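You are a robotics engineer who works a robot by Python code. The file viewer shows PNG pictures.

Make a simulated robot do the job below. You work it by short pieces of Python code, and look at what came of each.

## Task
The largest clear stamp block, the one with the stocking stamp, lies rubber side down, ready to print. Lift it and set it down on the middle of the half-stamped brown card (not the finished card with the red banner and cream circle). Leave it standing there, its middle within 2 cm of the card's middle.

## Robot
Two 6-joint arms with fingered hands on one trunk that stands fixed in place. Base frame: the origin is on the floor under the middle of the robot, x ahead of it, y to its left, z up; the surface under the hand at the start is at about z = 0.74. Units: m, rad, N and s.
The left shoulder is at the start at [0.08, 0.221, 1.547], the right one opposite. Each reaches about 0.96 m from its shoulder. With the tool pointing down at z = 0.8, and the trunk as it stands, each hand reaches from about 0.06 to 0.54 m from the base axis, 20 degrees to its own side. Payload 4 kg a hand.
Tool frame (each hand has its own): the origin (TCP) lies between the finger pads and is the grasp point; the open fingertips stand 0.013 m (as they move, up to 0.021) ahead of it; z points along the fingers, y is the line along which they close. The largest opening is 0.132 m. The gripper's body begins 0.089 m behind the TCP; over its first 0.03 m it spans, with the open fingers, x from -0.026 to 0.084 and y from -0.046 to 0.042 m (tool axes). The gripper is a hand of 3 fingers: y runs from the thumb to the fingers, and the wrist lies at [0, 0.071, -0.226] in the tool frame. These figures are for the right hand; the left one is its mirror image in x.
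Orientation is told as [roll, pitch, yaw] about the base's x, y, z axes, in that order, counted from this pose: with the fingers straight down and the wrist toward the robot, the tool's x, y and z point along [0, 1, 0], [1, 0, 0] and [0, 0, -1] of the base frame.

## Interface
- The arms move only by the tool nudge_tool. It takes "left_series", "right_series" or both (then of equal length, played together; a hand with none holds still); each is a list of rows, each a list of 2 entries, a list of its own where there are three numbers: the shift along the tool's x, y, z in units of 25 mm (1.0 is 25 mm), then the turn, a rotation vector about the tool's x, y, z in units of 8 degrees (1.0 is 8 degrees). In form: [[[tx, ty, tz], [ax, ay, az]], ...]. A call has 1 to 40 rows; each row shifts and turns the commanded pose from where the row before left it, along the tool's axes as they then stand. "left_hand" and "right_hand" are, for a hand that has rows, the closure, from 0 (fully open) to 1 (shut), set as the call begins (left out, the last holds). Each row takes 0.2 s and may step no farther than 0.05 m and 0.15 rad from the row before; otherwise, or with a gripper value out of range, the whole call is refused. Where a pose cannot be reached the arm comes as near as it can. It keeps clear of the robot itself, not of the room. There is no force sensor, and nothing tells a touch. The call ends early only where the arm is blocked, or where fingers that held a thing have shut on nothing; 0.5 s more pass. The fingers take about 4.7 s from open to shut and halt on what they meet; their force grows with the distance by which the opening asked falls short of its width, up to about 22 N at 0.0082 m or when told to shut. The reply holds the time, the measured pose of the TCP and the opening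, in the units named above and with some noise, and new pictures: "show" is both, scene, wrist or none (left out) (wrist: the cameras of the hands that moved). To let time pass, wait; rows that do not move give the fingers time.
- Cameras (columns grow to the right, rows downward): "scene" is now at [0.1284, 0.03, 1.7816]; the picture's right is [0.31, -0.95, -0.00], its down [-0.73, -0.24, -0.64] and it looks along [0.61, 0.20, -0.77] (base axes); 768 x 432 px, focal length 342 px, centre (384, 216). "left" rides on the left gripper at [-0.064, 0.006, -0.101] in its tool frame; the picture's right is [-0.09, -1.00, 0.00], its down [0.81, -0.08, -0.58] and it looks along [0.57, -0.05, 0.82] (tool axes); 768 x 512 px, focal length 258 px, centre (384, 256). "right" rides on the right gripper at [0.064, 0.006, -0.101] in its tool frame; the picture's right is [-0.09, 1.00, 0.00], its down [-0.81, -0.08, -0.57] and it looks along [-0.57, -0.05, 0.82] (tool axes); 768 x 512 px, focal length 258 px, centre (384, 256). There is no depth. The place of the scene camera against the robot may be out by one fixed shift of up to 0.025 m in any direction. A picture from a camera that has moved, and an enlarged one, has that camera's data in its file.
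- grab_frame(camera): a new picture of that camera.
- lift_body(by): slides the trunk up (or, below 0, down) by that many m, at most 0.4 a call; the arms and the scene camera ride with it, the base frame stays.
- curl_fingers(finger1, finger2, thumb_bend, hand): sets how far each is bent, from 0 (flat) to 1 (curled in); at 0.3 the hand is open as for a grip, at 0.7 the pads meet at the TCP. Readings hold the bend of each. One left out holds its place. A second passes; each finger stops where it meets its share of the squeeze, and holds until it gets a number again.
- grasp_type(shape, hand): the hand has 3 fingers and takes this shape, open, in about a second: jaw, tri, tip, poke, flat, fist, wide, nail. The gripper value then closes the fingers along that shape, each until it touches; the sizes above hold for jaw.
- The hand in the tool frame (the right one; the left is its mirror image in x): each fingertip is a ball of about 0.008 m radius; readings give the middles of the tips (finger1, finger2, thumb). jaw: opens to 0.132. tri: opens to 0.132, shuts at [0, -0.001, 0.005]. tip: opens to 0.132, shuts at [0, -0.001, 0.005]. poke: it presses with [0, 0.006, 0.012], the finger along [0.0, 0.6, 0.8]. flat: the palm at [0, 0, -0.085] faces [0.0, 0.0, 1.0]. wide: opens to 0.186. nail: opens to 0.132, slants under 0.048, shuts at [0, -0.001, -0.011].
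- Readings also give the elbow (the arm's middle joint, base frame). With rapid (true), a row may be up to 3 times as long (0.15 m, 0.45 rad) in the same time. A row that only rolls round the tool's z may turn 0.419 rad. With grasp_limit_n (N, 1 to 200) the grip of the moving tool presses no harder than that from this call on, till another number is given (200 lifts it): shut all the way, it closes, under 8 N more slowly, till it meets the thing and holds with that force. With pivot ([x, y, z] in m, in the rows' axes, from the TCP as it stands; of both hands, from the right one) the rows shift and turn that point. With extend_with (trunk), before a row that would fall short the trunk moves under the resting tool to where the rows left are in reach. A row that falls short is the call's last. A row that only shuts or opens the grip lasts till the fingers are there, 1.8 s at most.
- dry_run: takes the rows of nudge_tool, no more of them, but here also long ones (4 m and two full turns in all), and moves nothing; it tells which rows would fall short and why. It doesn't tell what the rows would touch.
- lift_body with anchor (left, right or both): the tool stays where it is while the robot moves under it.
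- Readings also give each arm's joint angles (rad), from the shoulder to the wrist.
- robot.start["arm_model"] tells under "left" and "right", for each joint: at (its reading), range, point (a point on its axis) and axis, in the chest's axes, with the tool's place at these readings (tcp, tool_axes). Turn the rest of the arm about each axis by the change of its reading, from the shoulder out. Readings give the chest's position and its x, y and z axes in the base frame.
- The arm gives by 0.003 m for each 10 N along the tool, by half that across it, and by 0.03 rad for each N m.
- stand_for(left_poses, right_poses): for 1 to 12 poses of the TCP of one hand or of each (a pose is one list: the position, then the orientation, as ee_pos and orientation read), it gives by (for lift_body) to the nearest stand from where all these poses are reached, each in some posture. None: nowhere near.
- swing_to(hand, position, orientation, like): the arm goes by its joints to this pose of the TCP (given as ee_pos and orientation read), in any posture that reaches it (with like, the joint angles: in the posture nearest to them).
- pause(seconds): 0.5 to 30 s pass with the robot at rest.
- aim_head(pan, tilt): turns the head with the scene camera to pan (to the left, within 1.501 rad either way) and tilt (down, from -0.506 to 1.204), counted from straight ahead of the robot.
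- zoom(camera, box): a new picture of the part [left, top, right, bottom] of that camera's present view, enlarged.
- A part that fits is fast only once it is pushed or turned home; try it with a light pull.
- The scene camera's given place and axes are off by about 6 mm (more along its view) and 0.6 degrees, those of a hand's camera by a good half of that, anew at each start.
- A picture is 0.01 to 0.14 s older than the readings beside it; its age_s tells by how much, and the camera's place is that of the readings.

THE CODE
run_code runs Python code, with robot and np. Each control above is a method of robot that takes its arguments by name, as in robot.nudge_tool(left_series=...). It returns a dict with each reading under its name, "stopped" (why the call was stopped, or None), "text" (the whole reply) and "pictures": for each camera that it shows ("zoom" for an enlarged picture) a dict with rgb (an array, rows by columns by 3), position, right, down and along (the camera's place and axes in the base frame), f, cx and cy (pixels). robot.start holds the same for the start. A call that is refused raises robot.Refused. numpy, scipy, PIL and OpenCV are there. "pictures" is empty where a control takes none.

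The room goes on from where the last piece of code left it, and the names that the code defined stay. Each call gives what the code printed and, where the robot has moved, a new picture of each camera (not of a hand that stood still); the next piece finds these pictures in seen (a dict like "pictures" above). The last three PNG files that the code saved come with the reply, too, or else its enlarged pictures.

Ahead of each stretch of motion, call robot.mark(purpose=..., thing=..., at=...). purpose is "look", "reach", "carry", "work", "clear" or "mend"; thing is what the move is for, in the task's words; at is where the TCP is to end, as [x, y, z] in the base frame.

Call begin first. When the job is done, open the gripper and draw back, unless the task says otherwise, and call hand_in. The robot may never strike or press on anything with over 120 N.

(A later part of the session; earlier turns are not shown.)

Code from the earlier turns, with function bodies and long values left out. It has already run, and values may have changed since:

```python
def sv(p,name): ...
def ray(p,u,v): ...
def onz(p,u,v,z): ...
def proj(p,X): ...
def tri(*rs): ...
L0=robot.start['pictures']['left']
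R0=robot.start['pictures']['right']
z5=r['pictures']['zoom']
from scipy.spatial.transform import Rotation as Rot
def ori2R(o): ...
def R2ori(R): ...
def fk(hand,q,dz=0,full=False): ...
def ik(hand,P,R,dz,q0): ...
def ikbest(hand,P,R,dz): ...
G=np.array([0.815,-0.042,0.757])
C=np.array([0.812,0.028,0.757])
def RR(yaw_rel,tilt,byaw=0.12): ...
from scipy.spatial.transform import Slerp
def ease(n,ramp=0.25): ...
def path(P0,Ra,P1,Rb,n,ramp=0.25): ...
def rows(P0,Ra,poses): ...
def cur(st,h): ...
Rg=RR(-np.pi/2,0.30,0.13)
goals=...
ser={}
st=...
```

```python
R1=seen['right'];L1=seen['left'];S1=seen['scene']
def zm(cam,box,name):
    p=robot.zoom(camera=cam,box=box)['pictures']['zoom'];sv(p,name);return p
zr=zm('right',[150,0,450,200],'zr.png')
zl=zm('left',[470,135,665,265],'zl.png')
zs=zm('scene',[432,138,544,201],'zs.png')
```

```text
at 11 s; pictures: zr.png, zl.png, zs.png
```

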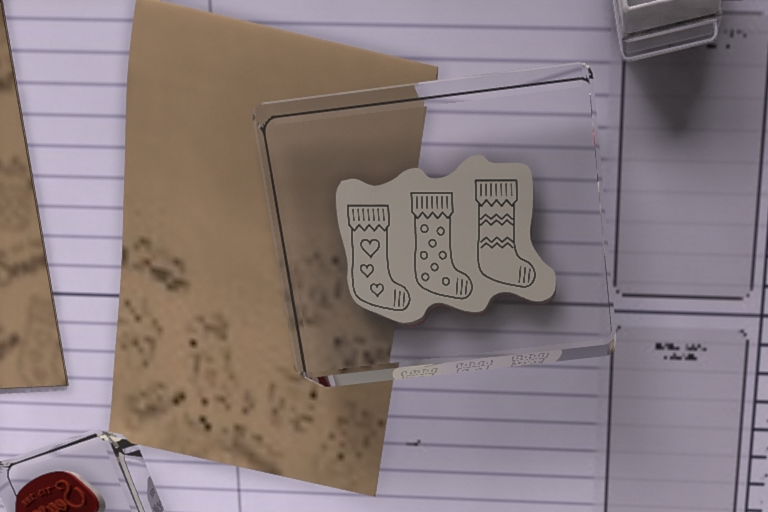

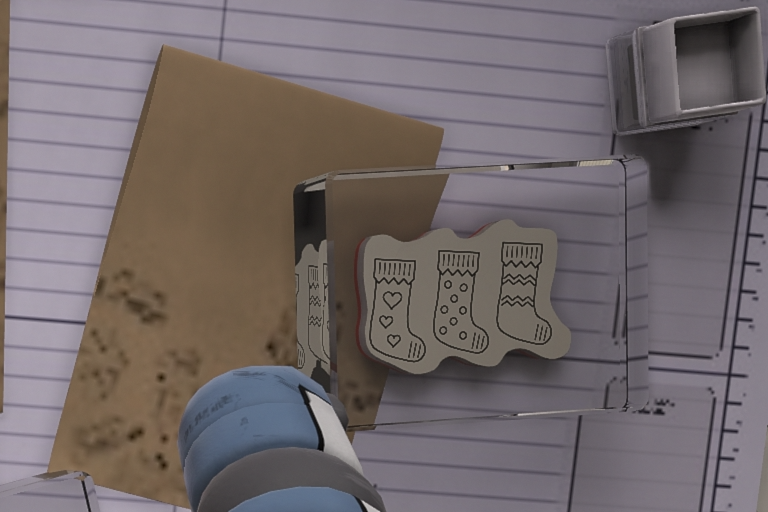

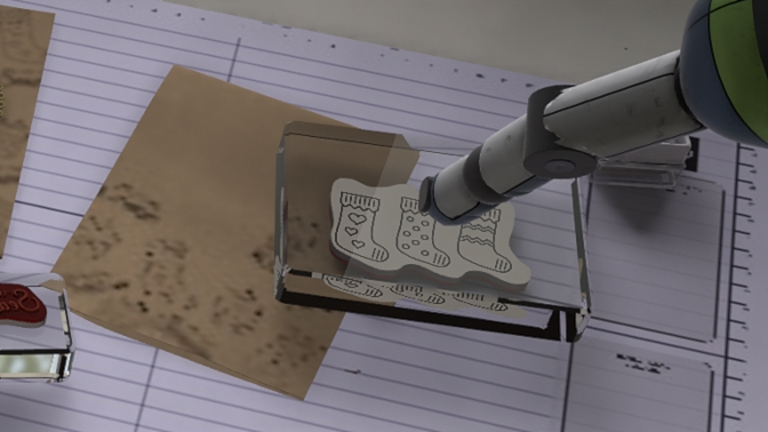

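```python
def T(n,*obs):
    X,e=tri(*[ray(p,u,v) for p,u,v in obs]);print(n,X,np.round(e,4));return X
T('card FR',(zr,438,67),(zl,444,128))
T('card FL',(zr,137,-2),(zl,163,45))
T('mat NL',(R1,53,251),(L1,355,311))
T('mat NL left-left',(L0,365,157),(L1,355,311))
T('mat NR',(R1,452,269),(L1,654,328))
T('fin NR',(R1,176,150),(L1,471,239.5))
T('fin NL',(R1,76,154),(L1,394,239.5))
T('fin NL left-left',(z5,309,323),(L1,394,239.5))
T('box corner',(zr,750,297),(zl,719,357))
a=T('top FL',(zr,254,104),(zl,327,171))
b=T('top FR',(zr,590,62),(zl,648,155))
c=T('top NR',(zr,614,345),(zl,649,410))
T('bot FL',(zr,263,122),(zl,293,184))
for z in (0.765,0.77):
    Q=np.array([onz(zr,u,v,z) for u,v in ((254,104),(590,62),(614,345),(296,378))])
    print(z,Q,Q.mean(0),[np.linalg.norm(Q[i]-Q[(i+1)%4]) for i in range(4)])
    e=(Q[0]-Q[1])+(Q[3]-Q[2]);print('yaw',np.arctan2(-e[0],e[1]))
K=np.array([onz(zr,u,v,0.745) for u,v in ((137,-2),(438,67),(375,496),(109,437))]);print(K,K.mean(0),[np.linalg.norm(K[i]-K[(i+1)%4]) for i in range(4)])
P,R=cur(st,'right')
for t in st['right_fingertips']: print(P+R@np.array(t),proj(R1,P+R@np.array(t)),proj(L1,P+R@np.array(t)))
zt=zm('left',[650,300,768,380],'zt.png')
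print(proj(zt,P+R@np.array(st['right_fingertips'][2])))
zf=zm('right',[490,165,640,285],'zf.png');zth=zm('right',[180,215,300,295],'zth.png')
print([proj(zf,P+R@np.array(t)) for t in st['right_fingertips'][:2]],proj(zth,P+R@np.array(st['right_fingertips'][2])))
```

```text
card FR [ 0.8769 -0.0306  0.7446] [0.0012 0.0012]
card FL [0.8938 0.0733 0.7478] [0.0015 0.0015]
mat NL [0.6588 0.2632 0.7441] [0.0027 0.0027]
mat NL left-left [0.6583 0.2637 0.7327] [0.0001 0.0001]
mat NR [ 0.6613 -0.1671  0.7439] [0.0013 0.0013]
fin NR [0.7674 0.1142 0.7448] [0.0018 0.0018]
fin NL [0.7595 0.2183 0.745 ] [0.0018 0.0018]
fin NL left-left [0.7611 0.2179 0.7372] [0.0006 0.0006]
box corner [ 0.8073 -0.1456  0.7417] [0.0011 0.0011]
top FL [0.8524 0.0242 0.7658] [0.0013 0.0013]
top FR [ 0.8677 -0.0853  0.7642] [0.0012 0.0012]
top NR [ 0.7839 -0.0973  0.7644] [0.0018 0.0018]
bot FL [0.8517 0.0272 0.7548] [0. 0.]
0.765 [[ 0.8515  0.0246  0.765 ]
 [ 0.8658 -0.0852  0.765 ]
 [ 0.7819 -0.0971  0.765 ]
 [ 0.7671  0.014   0.765 ]] [ 0.8166 -0.0359  0.765 ] [np.float64(0.11069237187638702), np.float64(0.08472320262239531), np.float64(0.1120016844672684), np.float64(0.08501795133814972)]
yaw 0.130962549629091
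0.77 [[ 0.8487  0.0219  0.77  ]
 [ 0.8628 -0.0856  0.77  ]
 [ 0.7806 -0.0972  0.77  ]
 [ 0.7661  0.0115  0.77  ]] [ 0.8146 -0.0374  0.77  ] [np.float64(0.10839775388558294), np.float64(0.08296691732756958), np.float64(0.10967992483900825), np.float64(0.0832555559953192)]
yaw 0.13096254962909143
[[ 0.8939  0.0751  0.745 ]
 [ 0.8753 -0.0307  0.745 ]
 [ 0.7287 -0.0059  0.745 ]
 [ 0.7465  0.0991  0.745 ]] [0.8111 0.0344 0.745 ] [np.float64(0.10739955377182277), np.float64(0.14868097892472845), np.float64(0.10645092632484182), np.float64(0.14935359681509788)]
[ 0.7249 -0.1729  0.8863] [548.7494 202.6601] [847.6286 314.1856]
[ 0.7032 -0.1757  0.8767] [535.9233 247.9325] [826.9368 334.5543]
[ 0.6945 -0.0271  0.8835] [235.2343 251.7332] [684.6819 337.8425]
[234.6939 242.1728]
[array([314.5841, 160.7316]), array([259.8629, 353.8811])] [353.5342 235.0933]
at 11 s; pictures: zt.png, zf.png, zth.png
```

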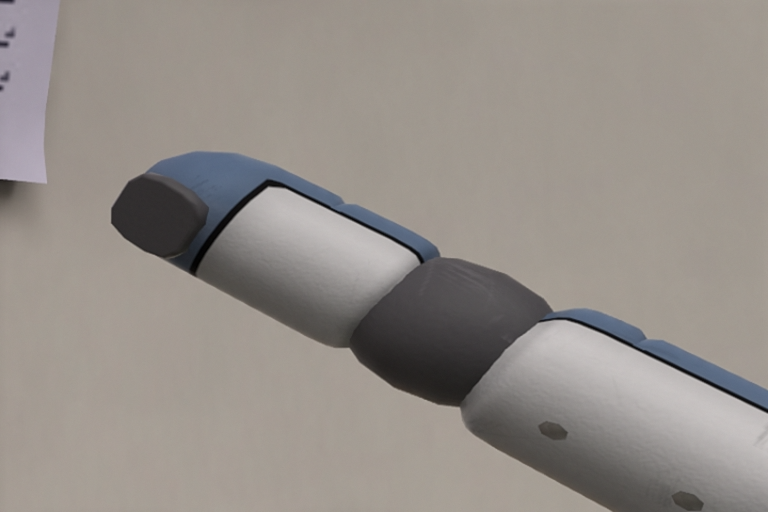

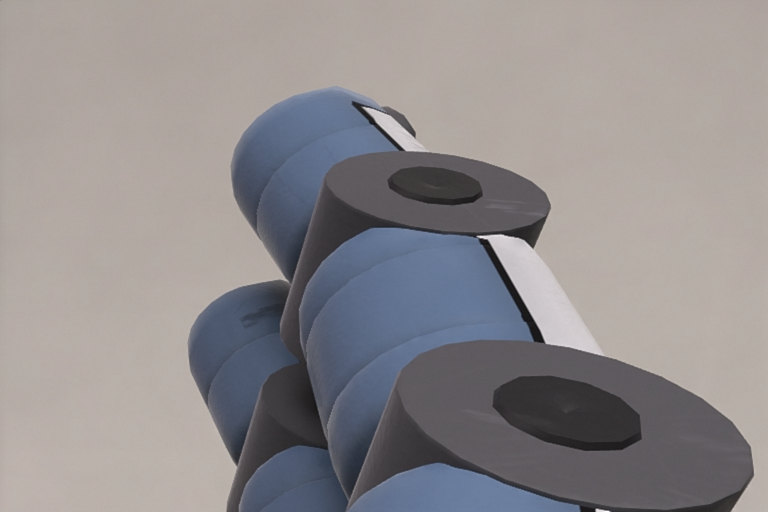

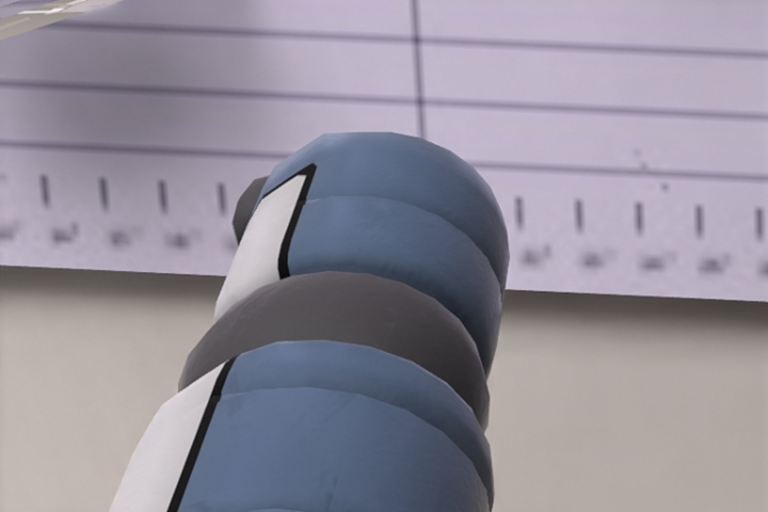

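```python
Rg=RR(-np.pi/2,0.29,0.131);G=np.array([0.816,-0.036,0.7665])
Rc=RR(-np.pi/2,0.29,-0.164);C=np.array([0.811,0.034,0.767])
Pre=G-Rg[:,2]*0.048
P,R=cur(st,'right')
d=robot.dry_run(right_series=rows(P,R,[(Pre,Rg),(G,Rg),(G+[0,0,.04],Rg),(C+[0,0,.04],Rc),(C,Rc),(C-Rc[:,2]*.12,Rc)]))
print(d['text'])
if 'every row is in reach' in d['text']:
    robot.mark(purpose='reach',thing='largest clear stamp block with the stocking stamp',at=G.tolist())
    st=robot.nudge_tool(right_series=rows(P,R,path(P,R,Pre,Rg,9,0.35)),right_hand=0)
    print(st['text'],Pre,R2ori(Rg))
```

```text
every row is in reach
right fingertips at the last pose, as now bent (base frame): [[0.778, -0.036, 0.88], [0.756, -0.032, 0.873], [0.791, 0.113, 0.877]]
clock: 13.3
left_ee_pos: [0.7573, 0.2438, 0.9662]
left_orientation: [-0.555, 0.003, 1.566]
left_finger_gap: 0.1319
left_shape: jaw
left_bend: [0.3, 0.3, 0.3]
left_fingertips: [[-0.0118, 0.0737, 0.0045], [0.0126, 0.0737, 0.0052], [-0.0002, -0.0748, 0.0045]]
left_joint angles: [0.169, 0.85, 0.0, 1.569, 0.829, -1.869, 1.677]
left_elbow: [0.3836, 0.2721, 0.9297]
right_ee_pos: [0.8037, -0.0381, 0.8131]
right_orientation: [0.289, -0.005, -1.441]
right_finger_gap: 0.1318
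right_shape: jaw
right_bend: [0.3, 0.3, 0.3]
right_fingertips: [[0.0121, 0.0739, 0.0053], [-0.0118, 0.0739, 0.0049], [0.0004, -0.0746, 0.0035]]
right_joint angles: [-0.157, 0.983, 0.0, 0.876, 0.684, -1.55, 1.588]
right_elbow: [0.4102, -0.1667, 0.9716]
right joints allow a turn about the tool's z of: [1.222, -0.524]
trunk travel left (down, up): [-0.399, 0.441]
chest position: [0.0048, 0.0008, 1.1482]
chest axes: [[1.0, 0.0, -0.004], [0.0, 1.0, -0.0006], [0.004, 0.0006, 1.0]]
head pan, tilt: [0.318, 0.876] [ 0.8024 -0.0378  0.8125] [ 0.29    0.     -1.4398]
at 13 s; pictures: scene, right
```

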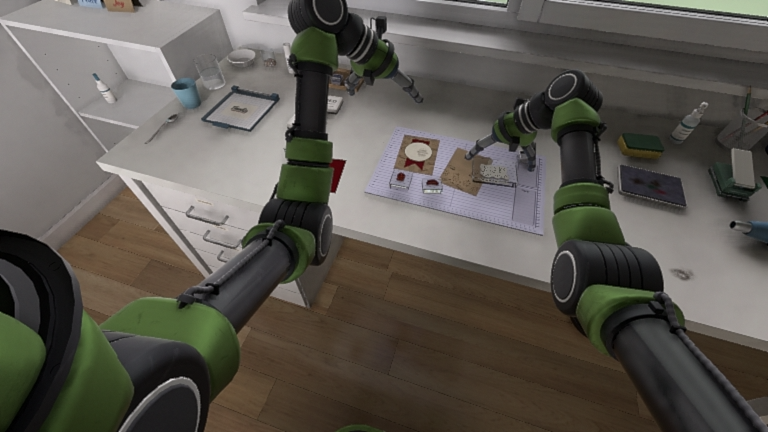

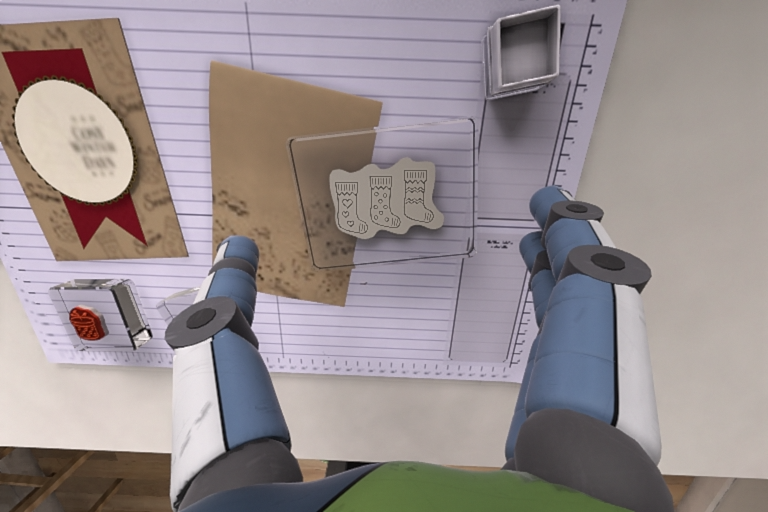

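```python
R2=seen['right']
zr2=zm('right',[255,95,525,275],'zr2.png')
zl2=zm('left',[470,120,725,290],'zl2.png')
for X in ([0.8515,0.0246,.765],[0.8658,-0.0852,.765],[0.7819,-0.0971,.765],[0.7671,0.014,.765]): print(proj(zr2,X))
```

```text
[ 79.6625 120.8682]
[627.0799  64.0305]
[623.2611 467.2219]
[153.4824 504.5112]
at 13 s; pictures: zr2.png, zl2.png
```

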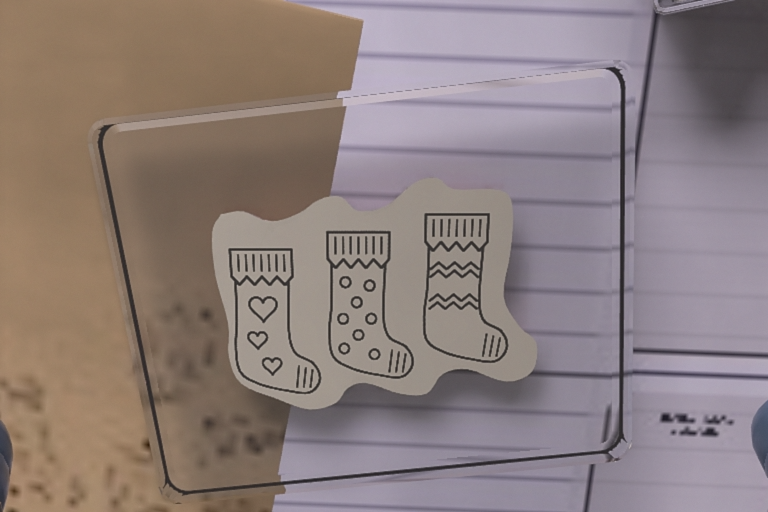

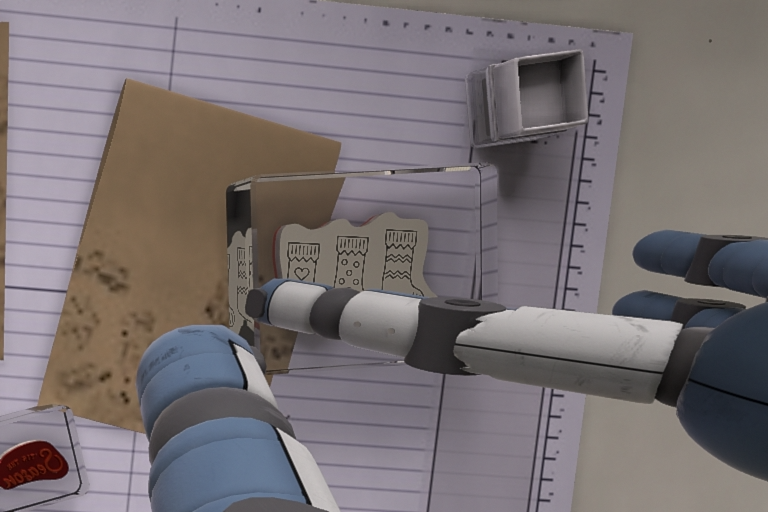

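```python
T('card FR rr',(zr,438,67),(zr2,363,20));T('card FR rl',(zl,444,128),(zr2,363,20))
T('card NR rr',(zr,375,496),(R2,344,306))
T('card FL rl',(zl,163,45),(R2,211,61))
T('fin NR rr',(R1,176,150),(R2,188,256));T('fin NR rl',(L1,471,239.5),(R2,188,256))
c2=((87,121),(633,60),(632,460),(164,505));c1=((254,104),(590,62),(614,345),(296,378))
for u,v in zip(c1,c2): T('top rr',(zr,*u),(zr2,*v))
for u,v in zip(((327,171),(648,155),(649,410)),c2): T('top rl',(zl,*u),(zr2,*v))
for z in (0.762,0.765):
    Q=np.array([onz(zr2,u,v,z) for u,v in c2]);e=(Q[0]-Q[1])+(Q[3]-Q[2])
    print(z,Q.mean(0),np.round([np.linalg.norm(Q[i]-Q[(i+1)%4]) for i in range(4)],4),'yaw',np.arctan2(-e[0],e[1]))
P,R=cur(st,'right')
for t in st['right_fingertips']: print(P+R@np.array(t),proj(zl2,P+R@np.array(t)))
T('f1',(R2,490+312/5.12,165+162/5.12),(zl2,672,253));T('f2',(R2,490+258/5.12,165+348/5.12),(zl2,650,313))
```

```text
card FR rr [ 0.8754 -0.0314  0.7456] [0.0008 0.0008]
card FR rl [ 0.8773 -0.0319  0.7439] [0.0011 0.0011]
card NR rr [ 0.7289 -0.0054  0.7424] [0.0005 0.0005]
card FL rl [0.8948 0.072  0.7464] [0.001 0.001]
fin NR rr [0.7661 0.1164 0.7413] [0.0006 0.0006]
fin NR rl [0.7683 0.1134 0.7444] [0.0009 0.0009]
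top rr [0.8513 0.0236 0.7655] [0.0007 0.0007]
top rr [ 0.8661 -0.0856  0.7654] [0.0006 0.0006]
top rr [ 0.7829 -0.0981  0.7642] [0.0013 0.0013]
top rr [0.7671 0.0122 0.7661] [0.0011 0.0011]
top rl [0.8527 0.0232 0.7654] [0.0012 0.0012]
top rl [ 0.8678 -0.0863  0.7643] [0.0011 0.0011]
top rl [ 0.7848 -0.0981  0.7652] [0.0011 0.0011]
0.762 [ 0.8169 -0.0376  0.762 ] [0.1124 0.0853 0.1136 0.0868] yaw 0.1432520257886259
0.765 [ 0.8172 -0.0376  0.765 ] [0.1104 0.0837 0.1116 0.0852] yaw 0.14325202578862625
[ 0.8263 -0.1097  0.8118] [672.7694 254.4589]
[ 0.8034 -0.1127  0.8054] [650.7272 317.254 ]
[0.7954 0.036  0.8095] [286.66   306.2145]
f1 [ 0.8274 -0.1099  0.811 ] [0.0005 0.0005]
f2 [ 0.8073 -0.1167  0.8003] [0.0021 0.0021]
at 13 s; pictures: none, as the robot has not moved
```

```python
Rg=RR(-np.pi/2,0.285,0.138);G=np.array([0.816,-0.0375,0.7660])
def brief(s):
    for k in ('stopped','clock','right_ee_pos','right_orientation','right_finger_gap','right_bend','right_fingertips','right_joint angles'): print(k,s[k])
    P,R=cur(s,'right');print('tips',np.array([P+R@np.array(t) for t in s['right_fingertips']]))
robot.mark(purpose='reach',thing='largest clear stamp block with the stocking stamp',at=G.tolist())
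P,R=cur(st,'right')
st=robot.nudge_tool(right_series=rows(P,R,path(P,R,G,Rg,6,0.35)))
brief(st);print(R2ori(Rg))
zl3=zm('left',[500,140,695,270],'zl3.png');zs3=zm('scene',[432,138,544,201],'zs3.png')
```

```text
stopped None
clock 14.9
right_ee_pos [0.8157, -0.0366, 0.7661]
right_orientation [0.283, 0.003, -1.434]
right_finger_gap 0.1318
right_bend [0.3, 0.3, 0.3]
right_fingertips [[0.0121, 0.0739, 0.0053], [-0.0118, 0.0739, 0.0049], [0.0004, -0.0746, 0.0035]]
right_joint angles [-0.152, 1.038, 0.0, 0.628, 0.707, -1.414, 1.457]
tips [[ 0.8388 -0.108   0.7642]
 [ 0.8159 -0.1111  0.7579]
 [ 0.8069  0.0375  0.7631]]
[ 0.285   0.     -1.4328]
at 15 s; pictures: scene, right, zl3.png, zs3.png
```

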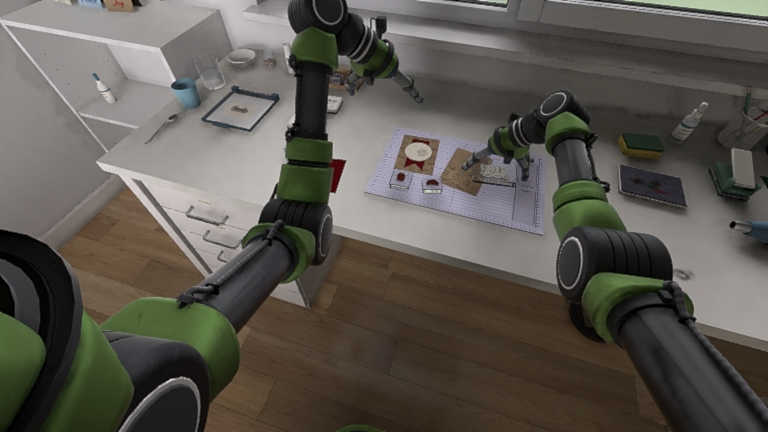

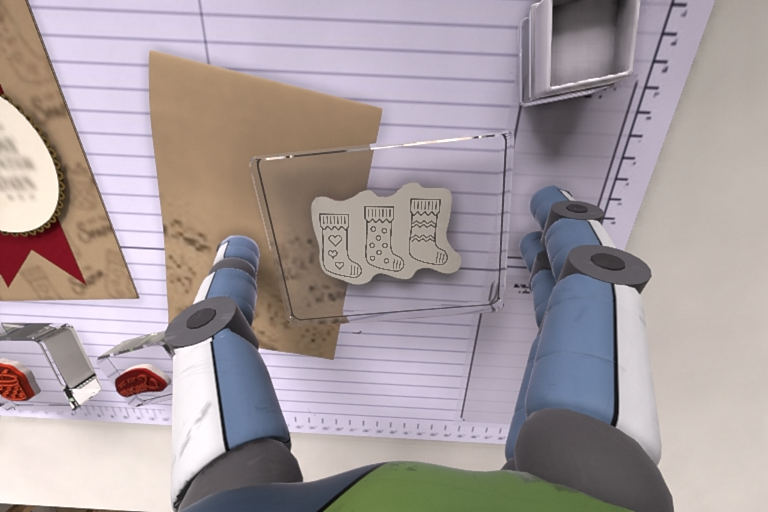

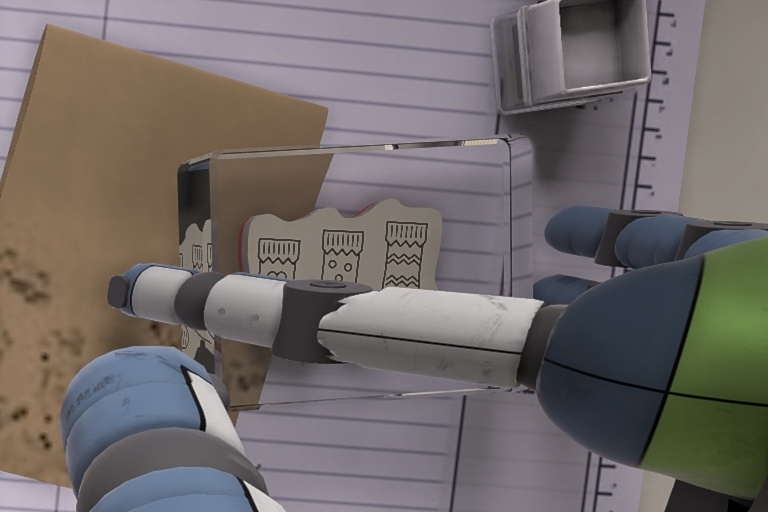

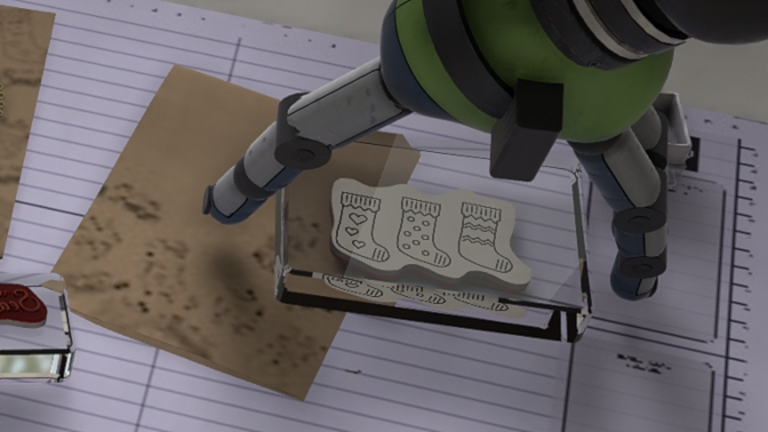

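```python
R3=seen['right']
for u,v in zip(c2,((249,157),(514,130),(504,311),(286,325))): T('top',(zr2,*u),(R3,*v))
T('card FL',(R2,211,61),(R3,150,50));T('card NR',(R2,344,306),(R3,334,360))
Z=[[0,0,0],[0,0,0]]
st=robot.nudge_tool(right_series=[Z],right_hand=1.0,grasp_limit_n=15)
brief(st)
zs4=zm('scene',[432,138,544,201],'zs4.png')
```

```text
top [0.8517 0.0242 0.7618] [0.0002 0.0002]
top [ 0.8664 -0.0858  0.7669] [0.0002 0.0002]
top [ 0.7832 -0.1     0.7626] [0.0003 0.0003]
top [0.7662 0.0133 0.7619] [0.0009 0.0009]
card FL [0.8949 0.0738 0.743 ] [0.0001 0.0001]
card NR [ 0.7313 -0.0074  0.7463] [0.0008 0.0008]
stopped None
clock 16.7
right_ee_pos [0.8157, -0.0363, 0.7658]
right_orientation [0.283, 0.003, -1.434]
right_finger_gap 0.1095
right_bend [0.37, 0.37, 0.37]
right_fingertips [[0.0119, 0.0622, 0.0064], [-0.0115, 0.0631, 0.0058], [-0.0004, -0.0614, 0.0051]]
right_joint angles [-0.152, 1.037, 0.0, 0.628, 0.709, -1.414, 1.456]
tips [[ 0.8373 -0.0961  0.7628]
 [ 0.815  -0.1001  0.7568]
 [ 0.8084  0.0247  0.761 ]]
at 17 s; pictures: scene, right, zs4.png
```

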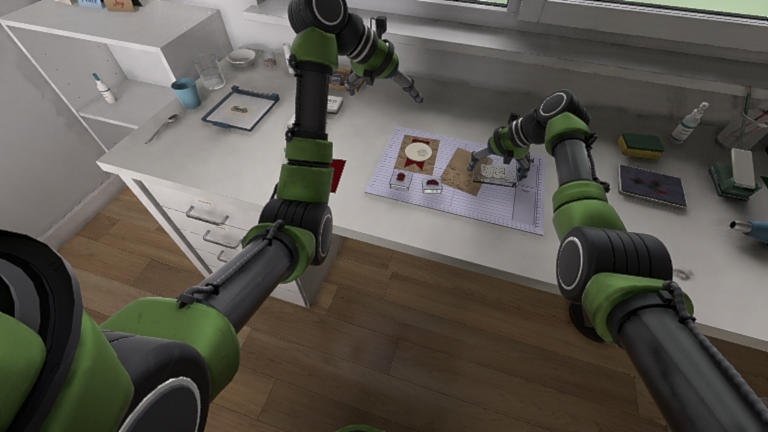

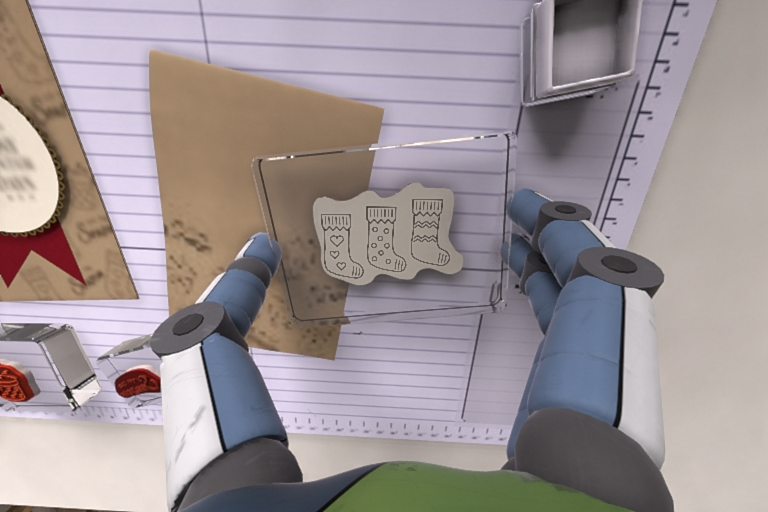

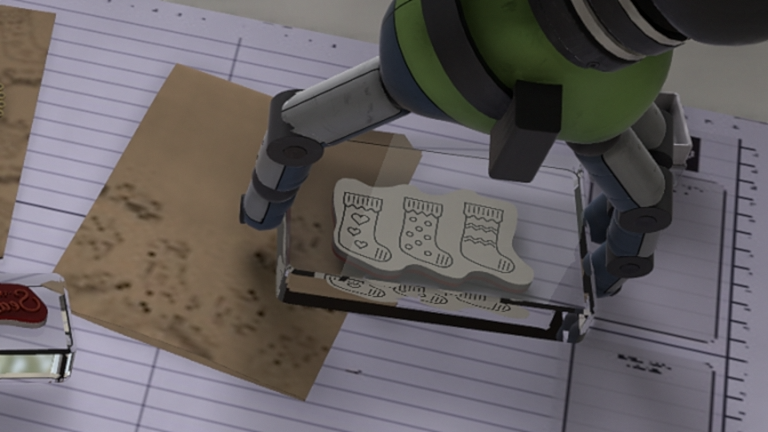

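```python
R4=seen['right']
za=zm('left',[525,170,615,230],'za.png')
zb=zm('right',[225,135,345,335],'zb.png')
zc=zm('right',[450,120,570,320],'zc.png')
P,R=cur(st,'right');print(proj(za,P+R@np.array(st['right_fingertips'][2])))
```

```text
[184.7544 385.1016]
at 17 s; pictures: za.png, zb.png, zc.png
```

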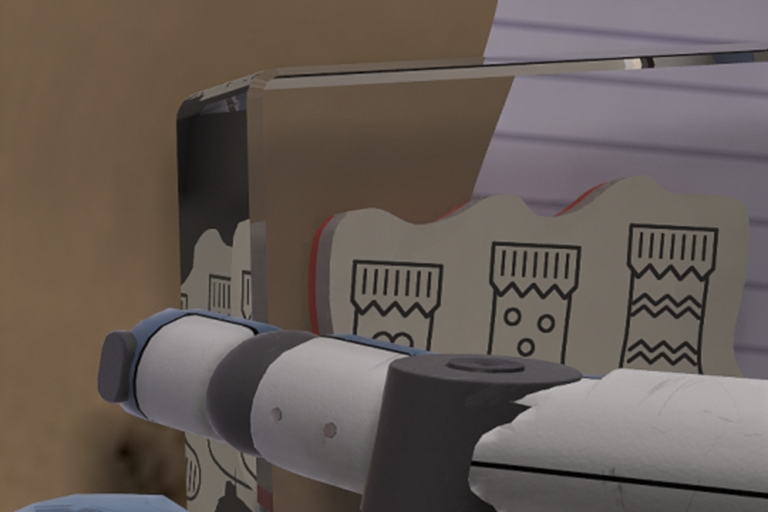

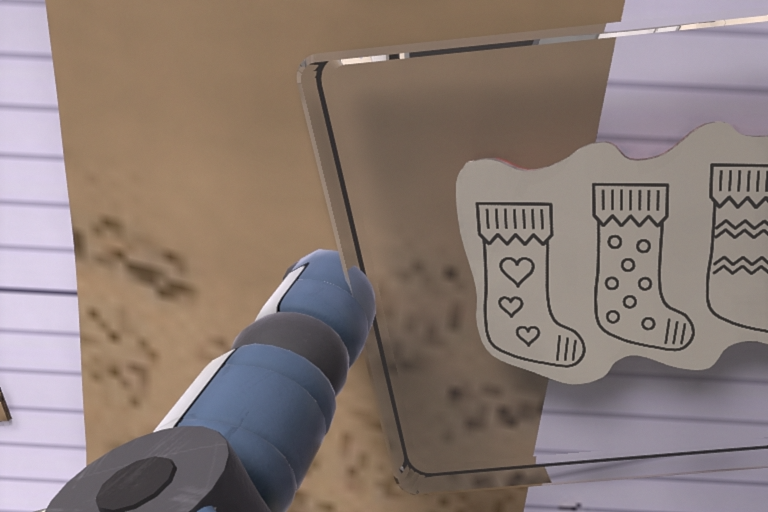

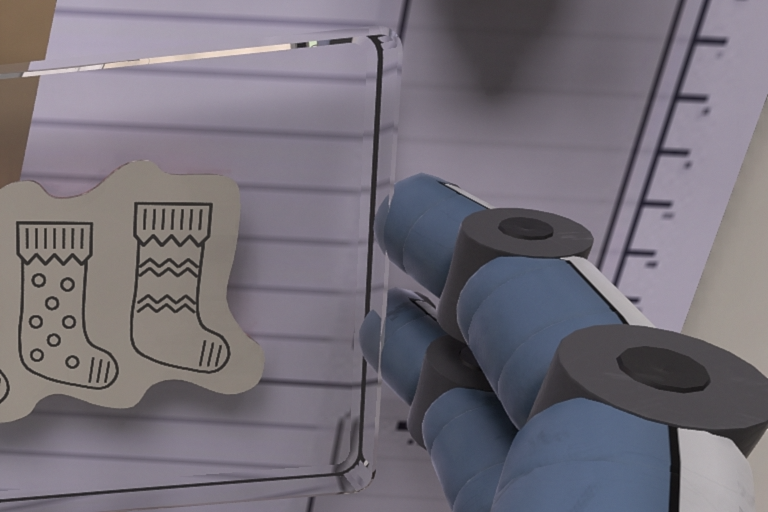

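```python
Pg,Rgm=cur(st,'right')
robot.mark(purpose='carry',thing='largest clear stamp block with the stocking stamp',at=[0.811,0.034,0.7665])
st=robot.nudge_tool(right_series=rows(Pg,Rgm,path(Pg,Rgm,Pg+[0,0,0.04],Rgm,6,0.4)))
brief(st)
zs5=zm('scene',[432,128,544,191],'zs5.png')
```

```text
stopped None
clock 18.4
right_ee_pos [0.8158, -0.0364, 0.8062]
right_orientation [0.285, 0.003, -1.434]
right_finger_gap 0.1095
right_bend [0.37, 0.37, 0.37]
right_fingertips [[0.0119, 0.0622, 0.0064], [-0.0115, 0.0631, 0.0058], [-0.0004, -0.0614, 0.0051]]
right_joint angles [-0.154, 1.044, 0.0, 0.735, 0.698, -1.497, 1.529]
tips [[ 0.8374 -0.0962  0.8032]
 [ 0.8151 -0.1002  0.7972]
 [ 0.8085  0.0246  0.8014]]
at 18 s; pictures: scene, right, zs5.png
```

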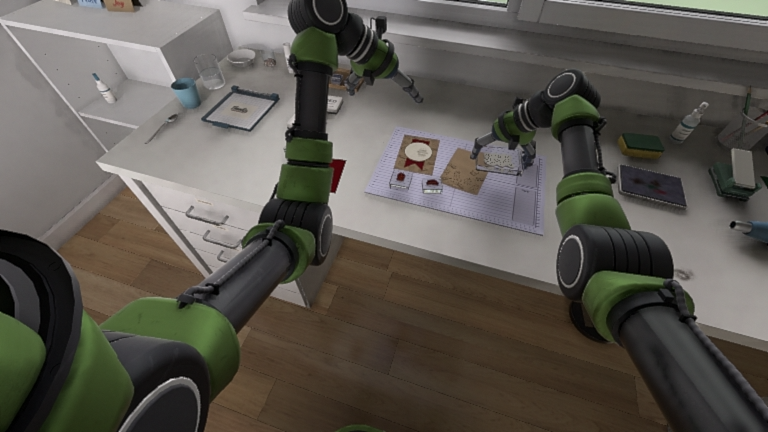

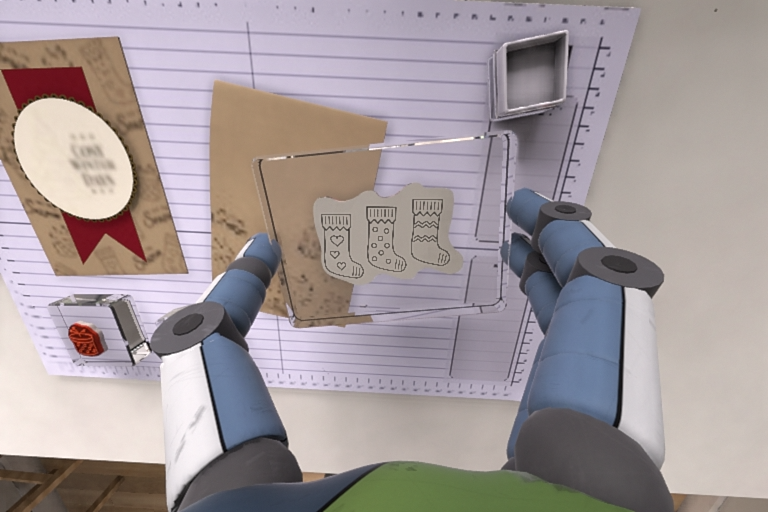

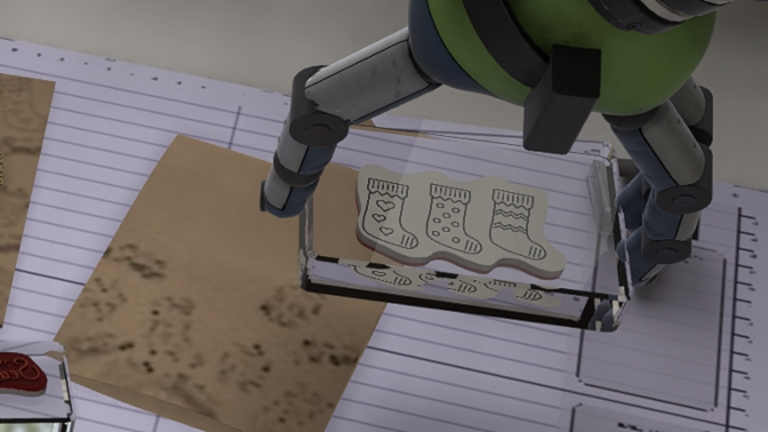

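```python
R5=seen['right']
print('card',onz(R5,214,80,0.745),onz(R5,387,122,0.745))
P,R=cur(st,'right')
C=np.array([0.8113,0.0350,0.7660]);dy=-0.164-0.138
n=10;s=ease(n,0.35)
hs=list(s)+[1,1,1,1,1]
zz=[.040,.040,.040,.040,.0395,.038,.0355,.032,.0275,.022,.016,.010,.0055,.002,0]
ps=[(np.r_[P[:2]+(C[:2]-P[:2])*a,C[2]+z],Rot.from_euler('z',dy*a).as_matrix()@Rgm) for a,z in zip(hs,zz)]
rs=rows(P,R,ps);d=robot.dry_run(right_series=rs);print(d['text'])
if 'every row is in reach' in d['text']:
    robot.mark(purpose='carry',thing='largest clear stamp block with the stocking stamp',at=C.tolist())
    st=robot.nudge_tool(right_series=rs);brief(st)
    zs6=zm('scene',[412,138,524,201],'zs6.png');zl6=zm('left',[460,135,655,265],'zl6.png')
```

```text
card [0.8942 0.0704 0.745 ] [ 0.8764 -0.0335  0.745 ]
every row is in reach
right fingertips at the last pose, as now bent (base frame): [[0.813, -0.029, 0.762], [0.791, -0.025, 0.755], [0.822, 0.095, 0.76]]
stopped None
clock 21.7
right_ee_pos [0.8096, 0.0347, 0.7664]
right_orientation [0.286, 0.0, -1.734]
right_finger_gap 0.1095
right_bend [0.37, 0.37, 0.37]
right_fingertips [[0.0119, 0.0622, 0.0064], [-0.0115, 0.0631, 0.0058], [-0.0004, -0.0614, 0.0051]]
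right_joint angles [-0.291, 1.004, 0.0, 0.696, 0.548, -1.18, 1.847]
tips [[ 0.8125 -0.0288  0.7636]
 [ 0.7901 -0.026   0.7576]
 [ 0.8206  0.0951  0.7614]]
at 22 s; pictures: scene, right, zs6.png, zl6.png
```

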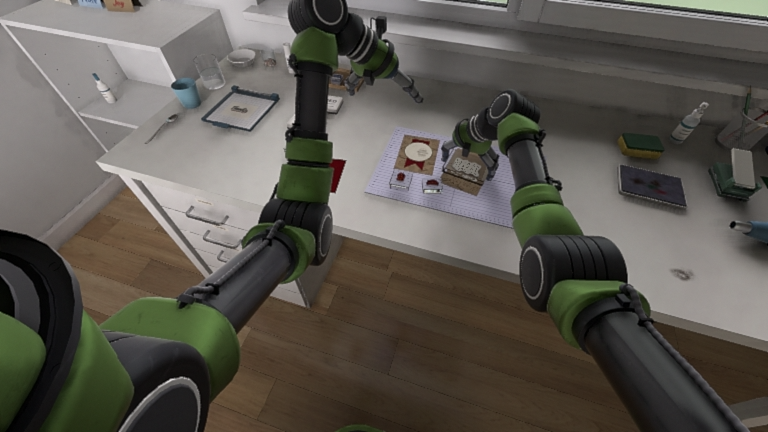

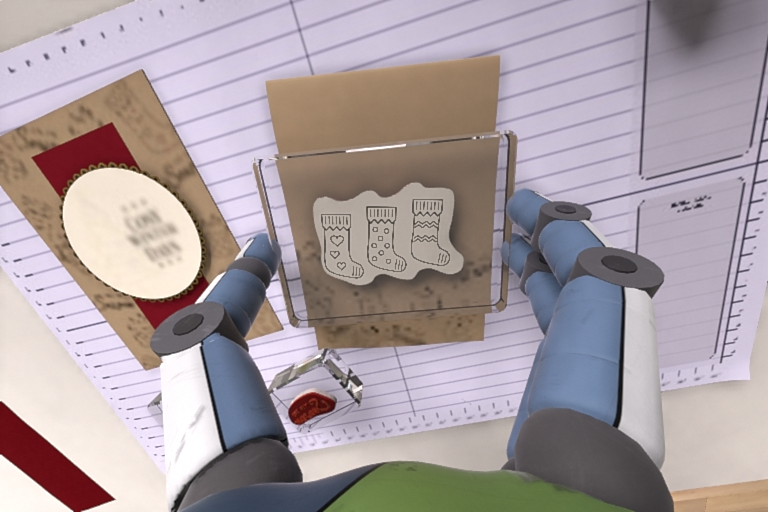

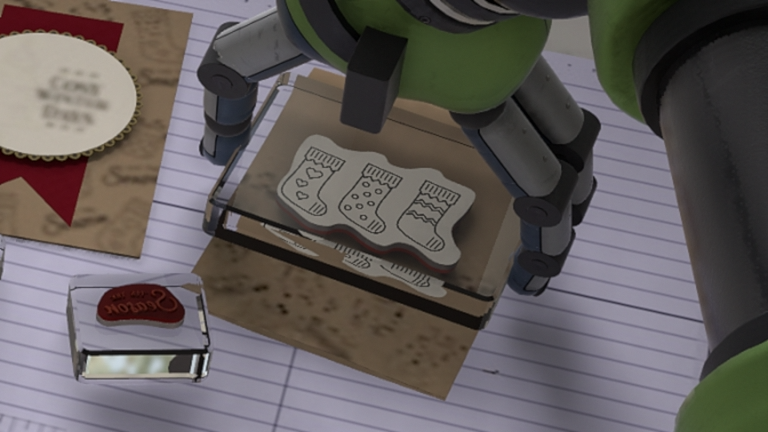

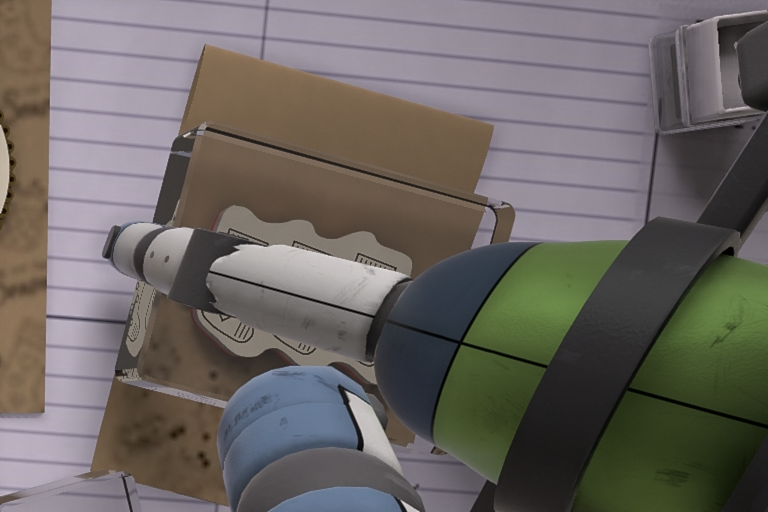

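```python
R6=seen['right']
K=np.array([onz(R6,u,v,0.745) for u,v in ((265,81),(500,55),(484,341),(318,349))])
Q=np.array([onz(R6,u,v,0.765) for u,v in ((251,157),(517,130),(507,311),(289,327))])
off=np.linalg.norm((Q.mean(0)-K.mean(0))[:2]);print(K.mean(0),Q.mean(0),off)
P,R=cur(st,'right');Up=P-R[:,2]*0.13
if off<0.008:
    robot.mark(purpose='clear',thing='largest clear stamp block with the stocking stamp',at=Up.tolist())
    st=robot.nudge_tool(right_series=[Z],right_hand=0.0);brief(st)
    if st['right_finger_gap']>0.127:
        st=robot.nudge_tool(right_series=rows(P,R,path(P,R,Up,R,8,0.4)));brief(st)
```

```text
[0.8128 0.032  0.745 ] [0.8126 0.0334 0.765 ] 0.0013968033432082336
stopped None
clock 22.9
right_ee_pos [0.8107, 0.0336, 0.7646]
right_orientation [0.286, 0.0, -1.734]
right_finger_gap 0.1322
right_bend [0.3, 0.3, 0.26]
right_fingertips [[0.0118, 0.0744, 0.0051], [-0.0117, 0.0747, 0.0044], [0.0004, -0.0748, 0.0038]]
right_joint angles [-0.29, 1.004, 0.0, 0.695, 0.55, -1.178, 1.843]
tips [[ 0.8112 -0.0419  0.763 ]
 [ 0.7887 -0.0385  0.7571]
 [ 0.8243  0.1072  0.7611]]
stopped None
clock 25.7
right_ee_pos [0.7735, 0.0404, 0.8895]
right_orientation [0.286, 0.0, -1.734]
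right_finger_gap 0.1322
right_bend [0.3, 0.3, 0.26]
right_fingertips [[0.0118, 0.0744, 0.0051], [-0.0117, 0.0747, 0.0044], [0.0004, -0.0748, 0.0038]]
right_joint angles [-0.316, 0.977, 0.0, 1.119, 0.49, -1.513, 2.066]
tips [[ 0.774  -0.0351  0.8879]
 [ 0.7515 -0.0317  0.882 ]
 [ 0.7871  0.114   0.886 ]]
at 26 s; pictures: scene, right
```

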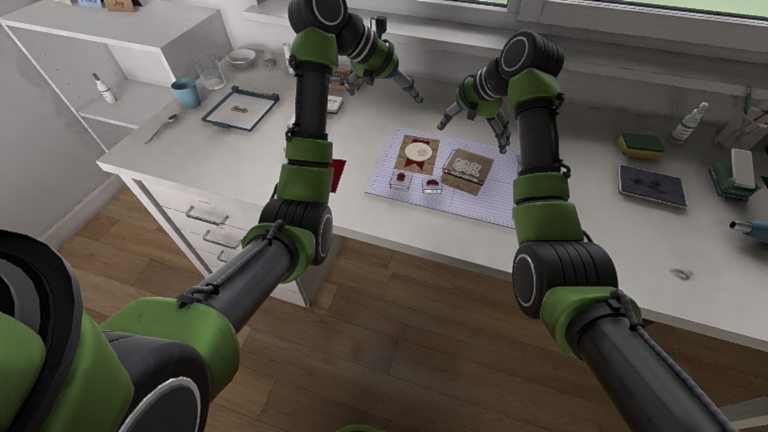

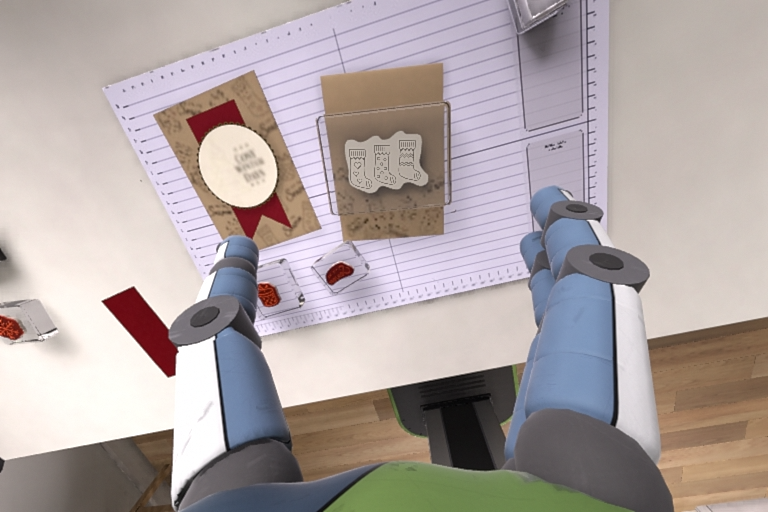

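```python
R7=seen['right']
K=np.array([onz(R7,u,v,0.745) for u,v in ((320,76),(443,63),(443,234),(342,240))])
Q=np.array([onz(R7,u,v,0.765) for u,v in ((315,115),(451,100),(451,205),(332,215))])
print(K.mean(0),Q.mean(0),np.linalg.norm((Q.mean(0)-K.mean(0))[:2]))
f1=zm('scene',[360,115,540,216],'f1.png');f2=zm('left',[340,90,700,330],'f2.png')
```

```text
[0.8125 0.0323 0.745 ] [0.8117 0.0324 0.765 ] 0.0007556197661484523
at 26 s; pictures: f1.png, f2.png
```

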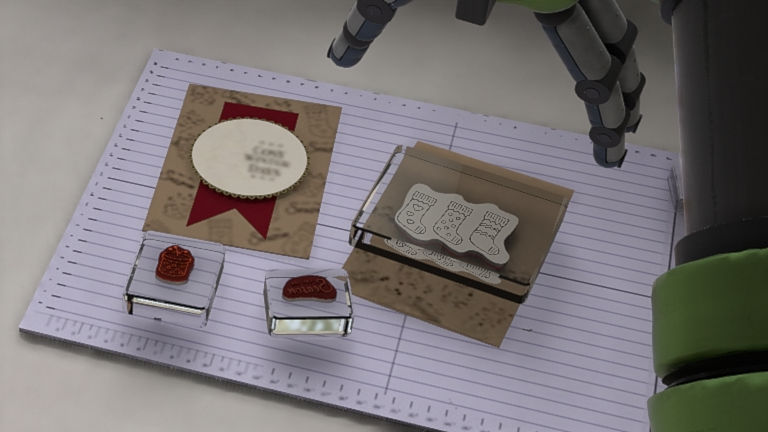

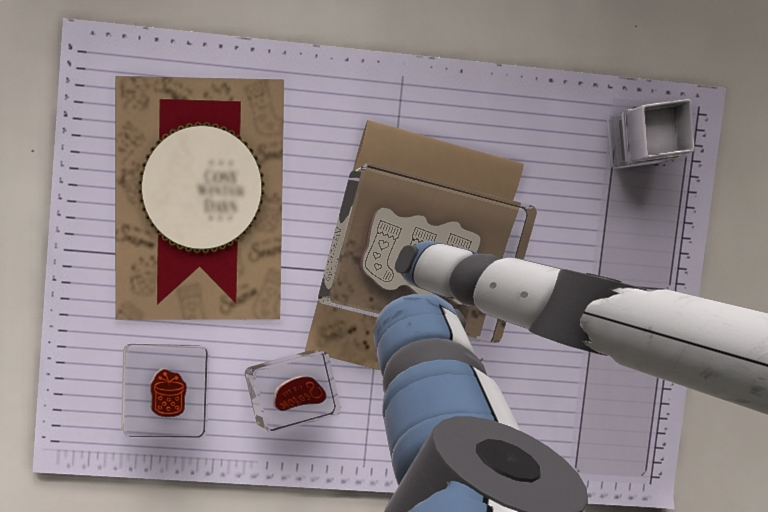

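Request:
hand_in()

```text
Handed in.
```

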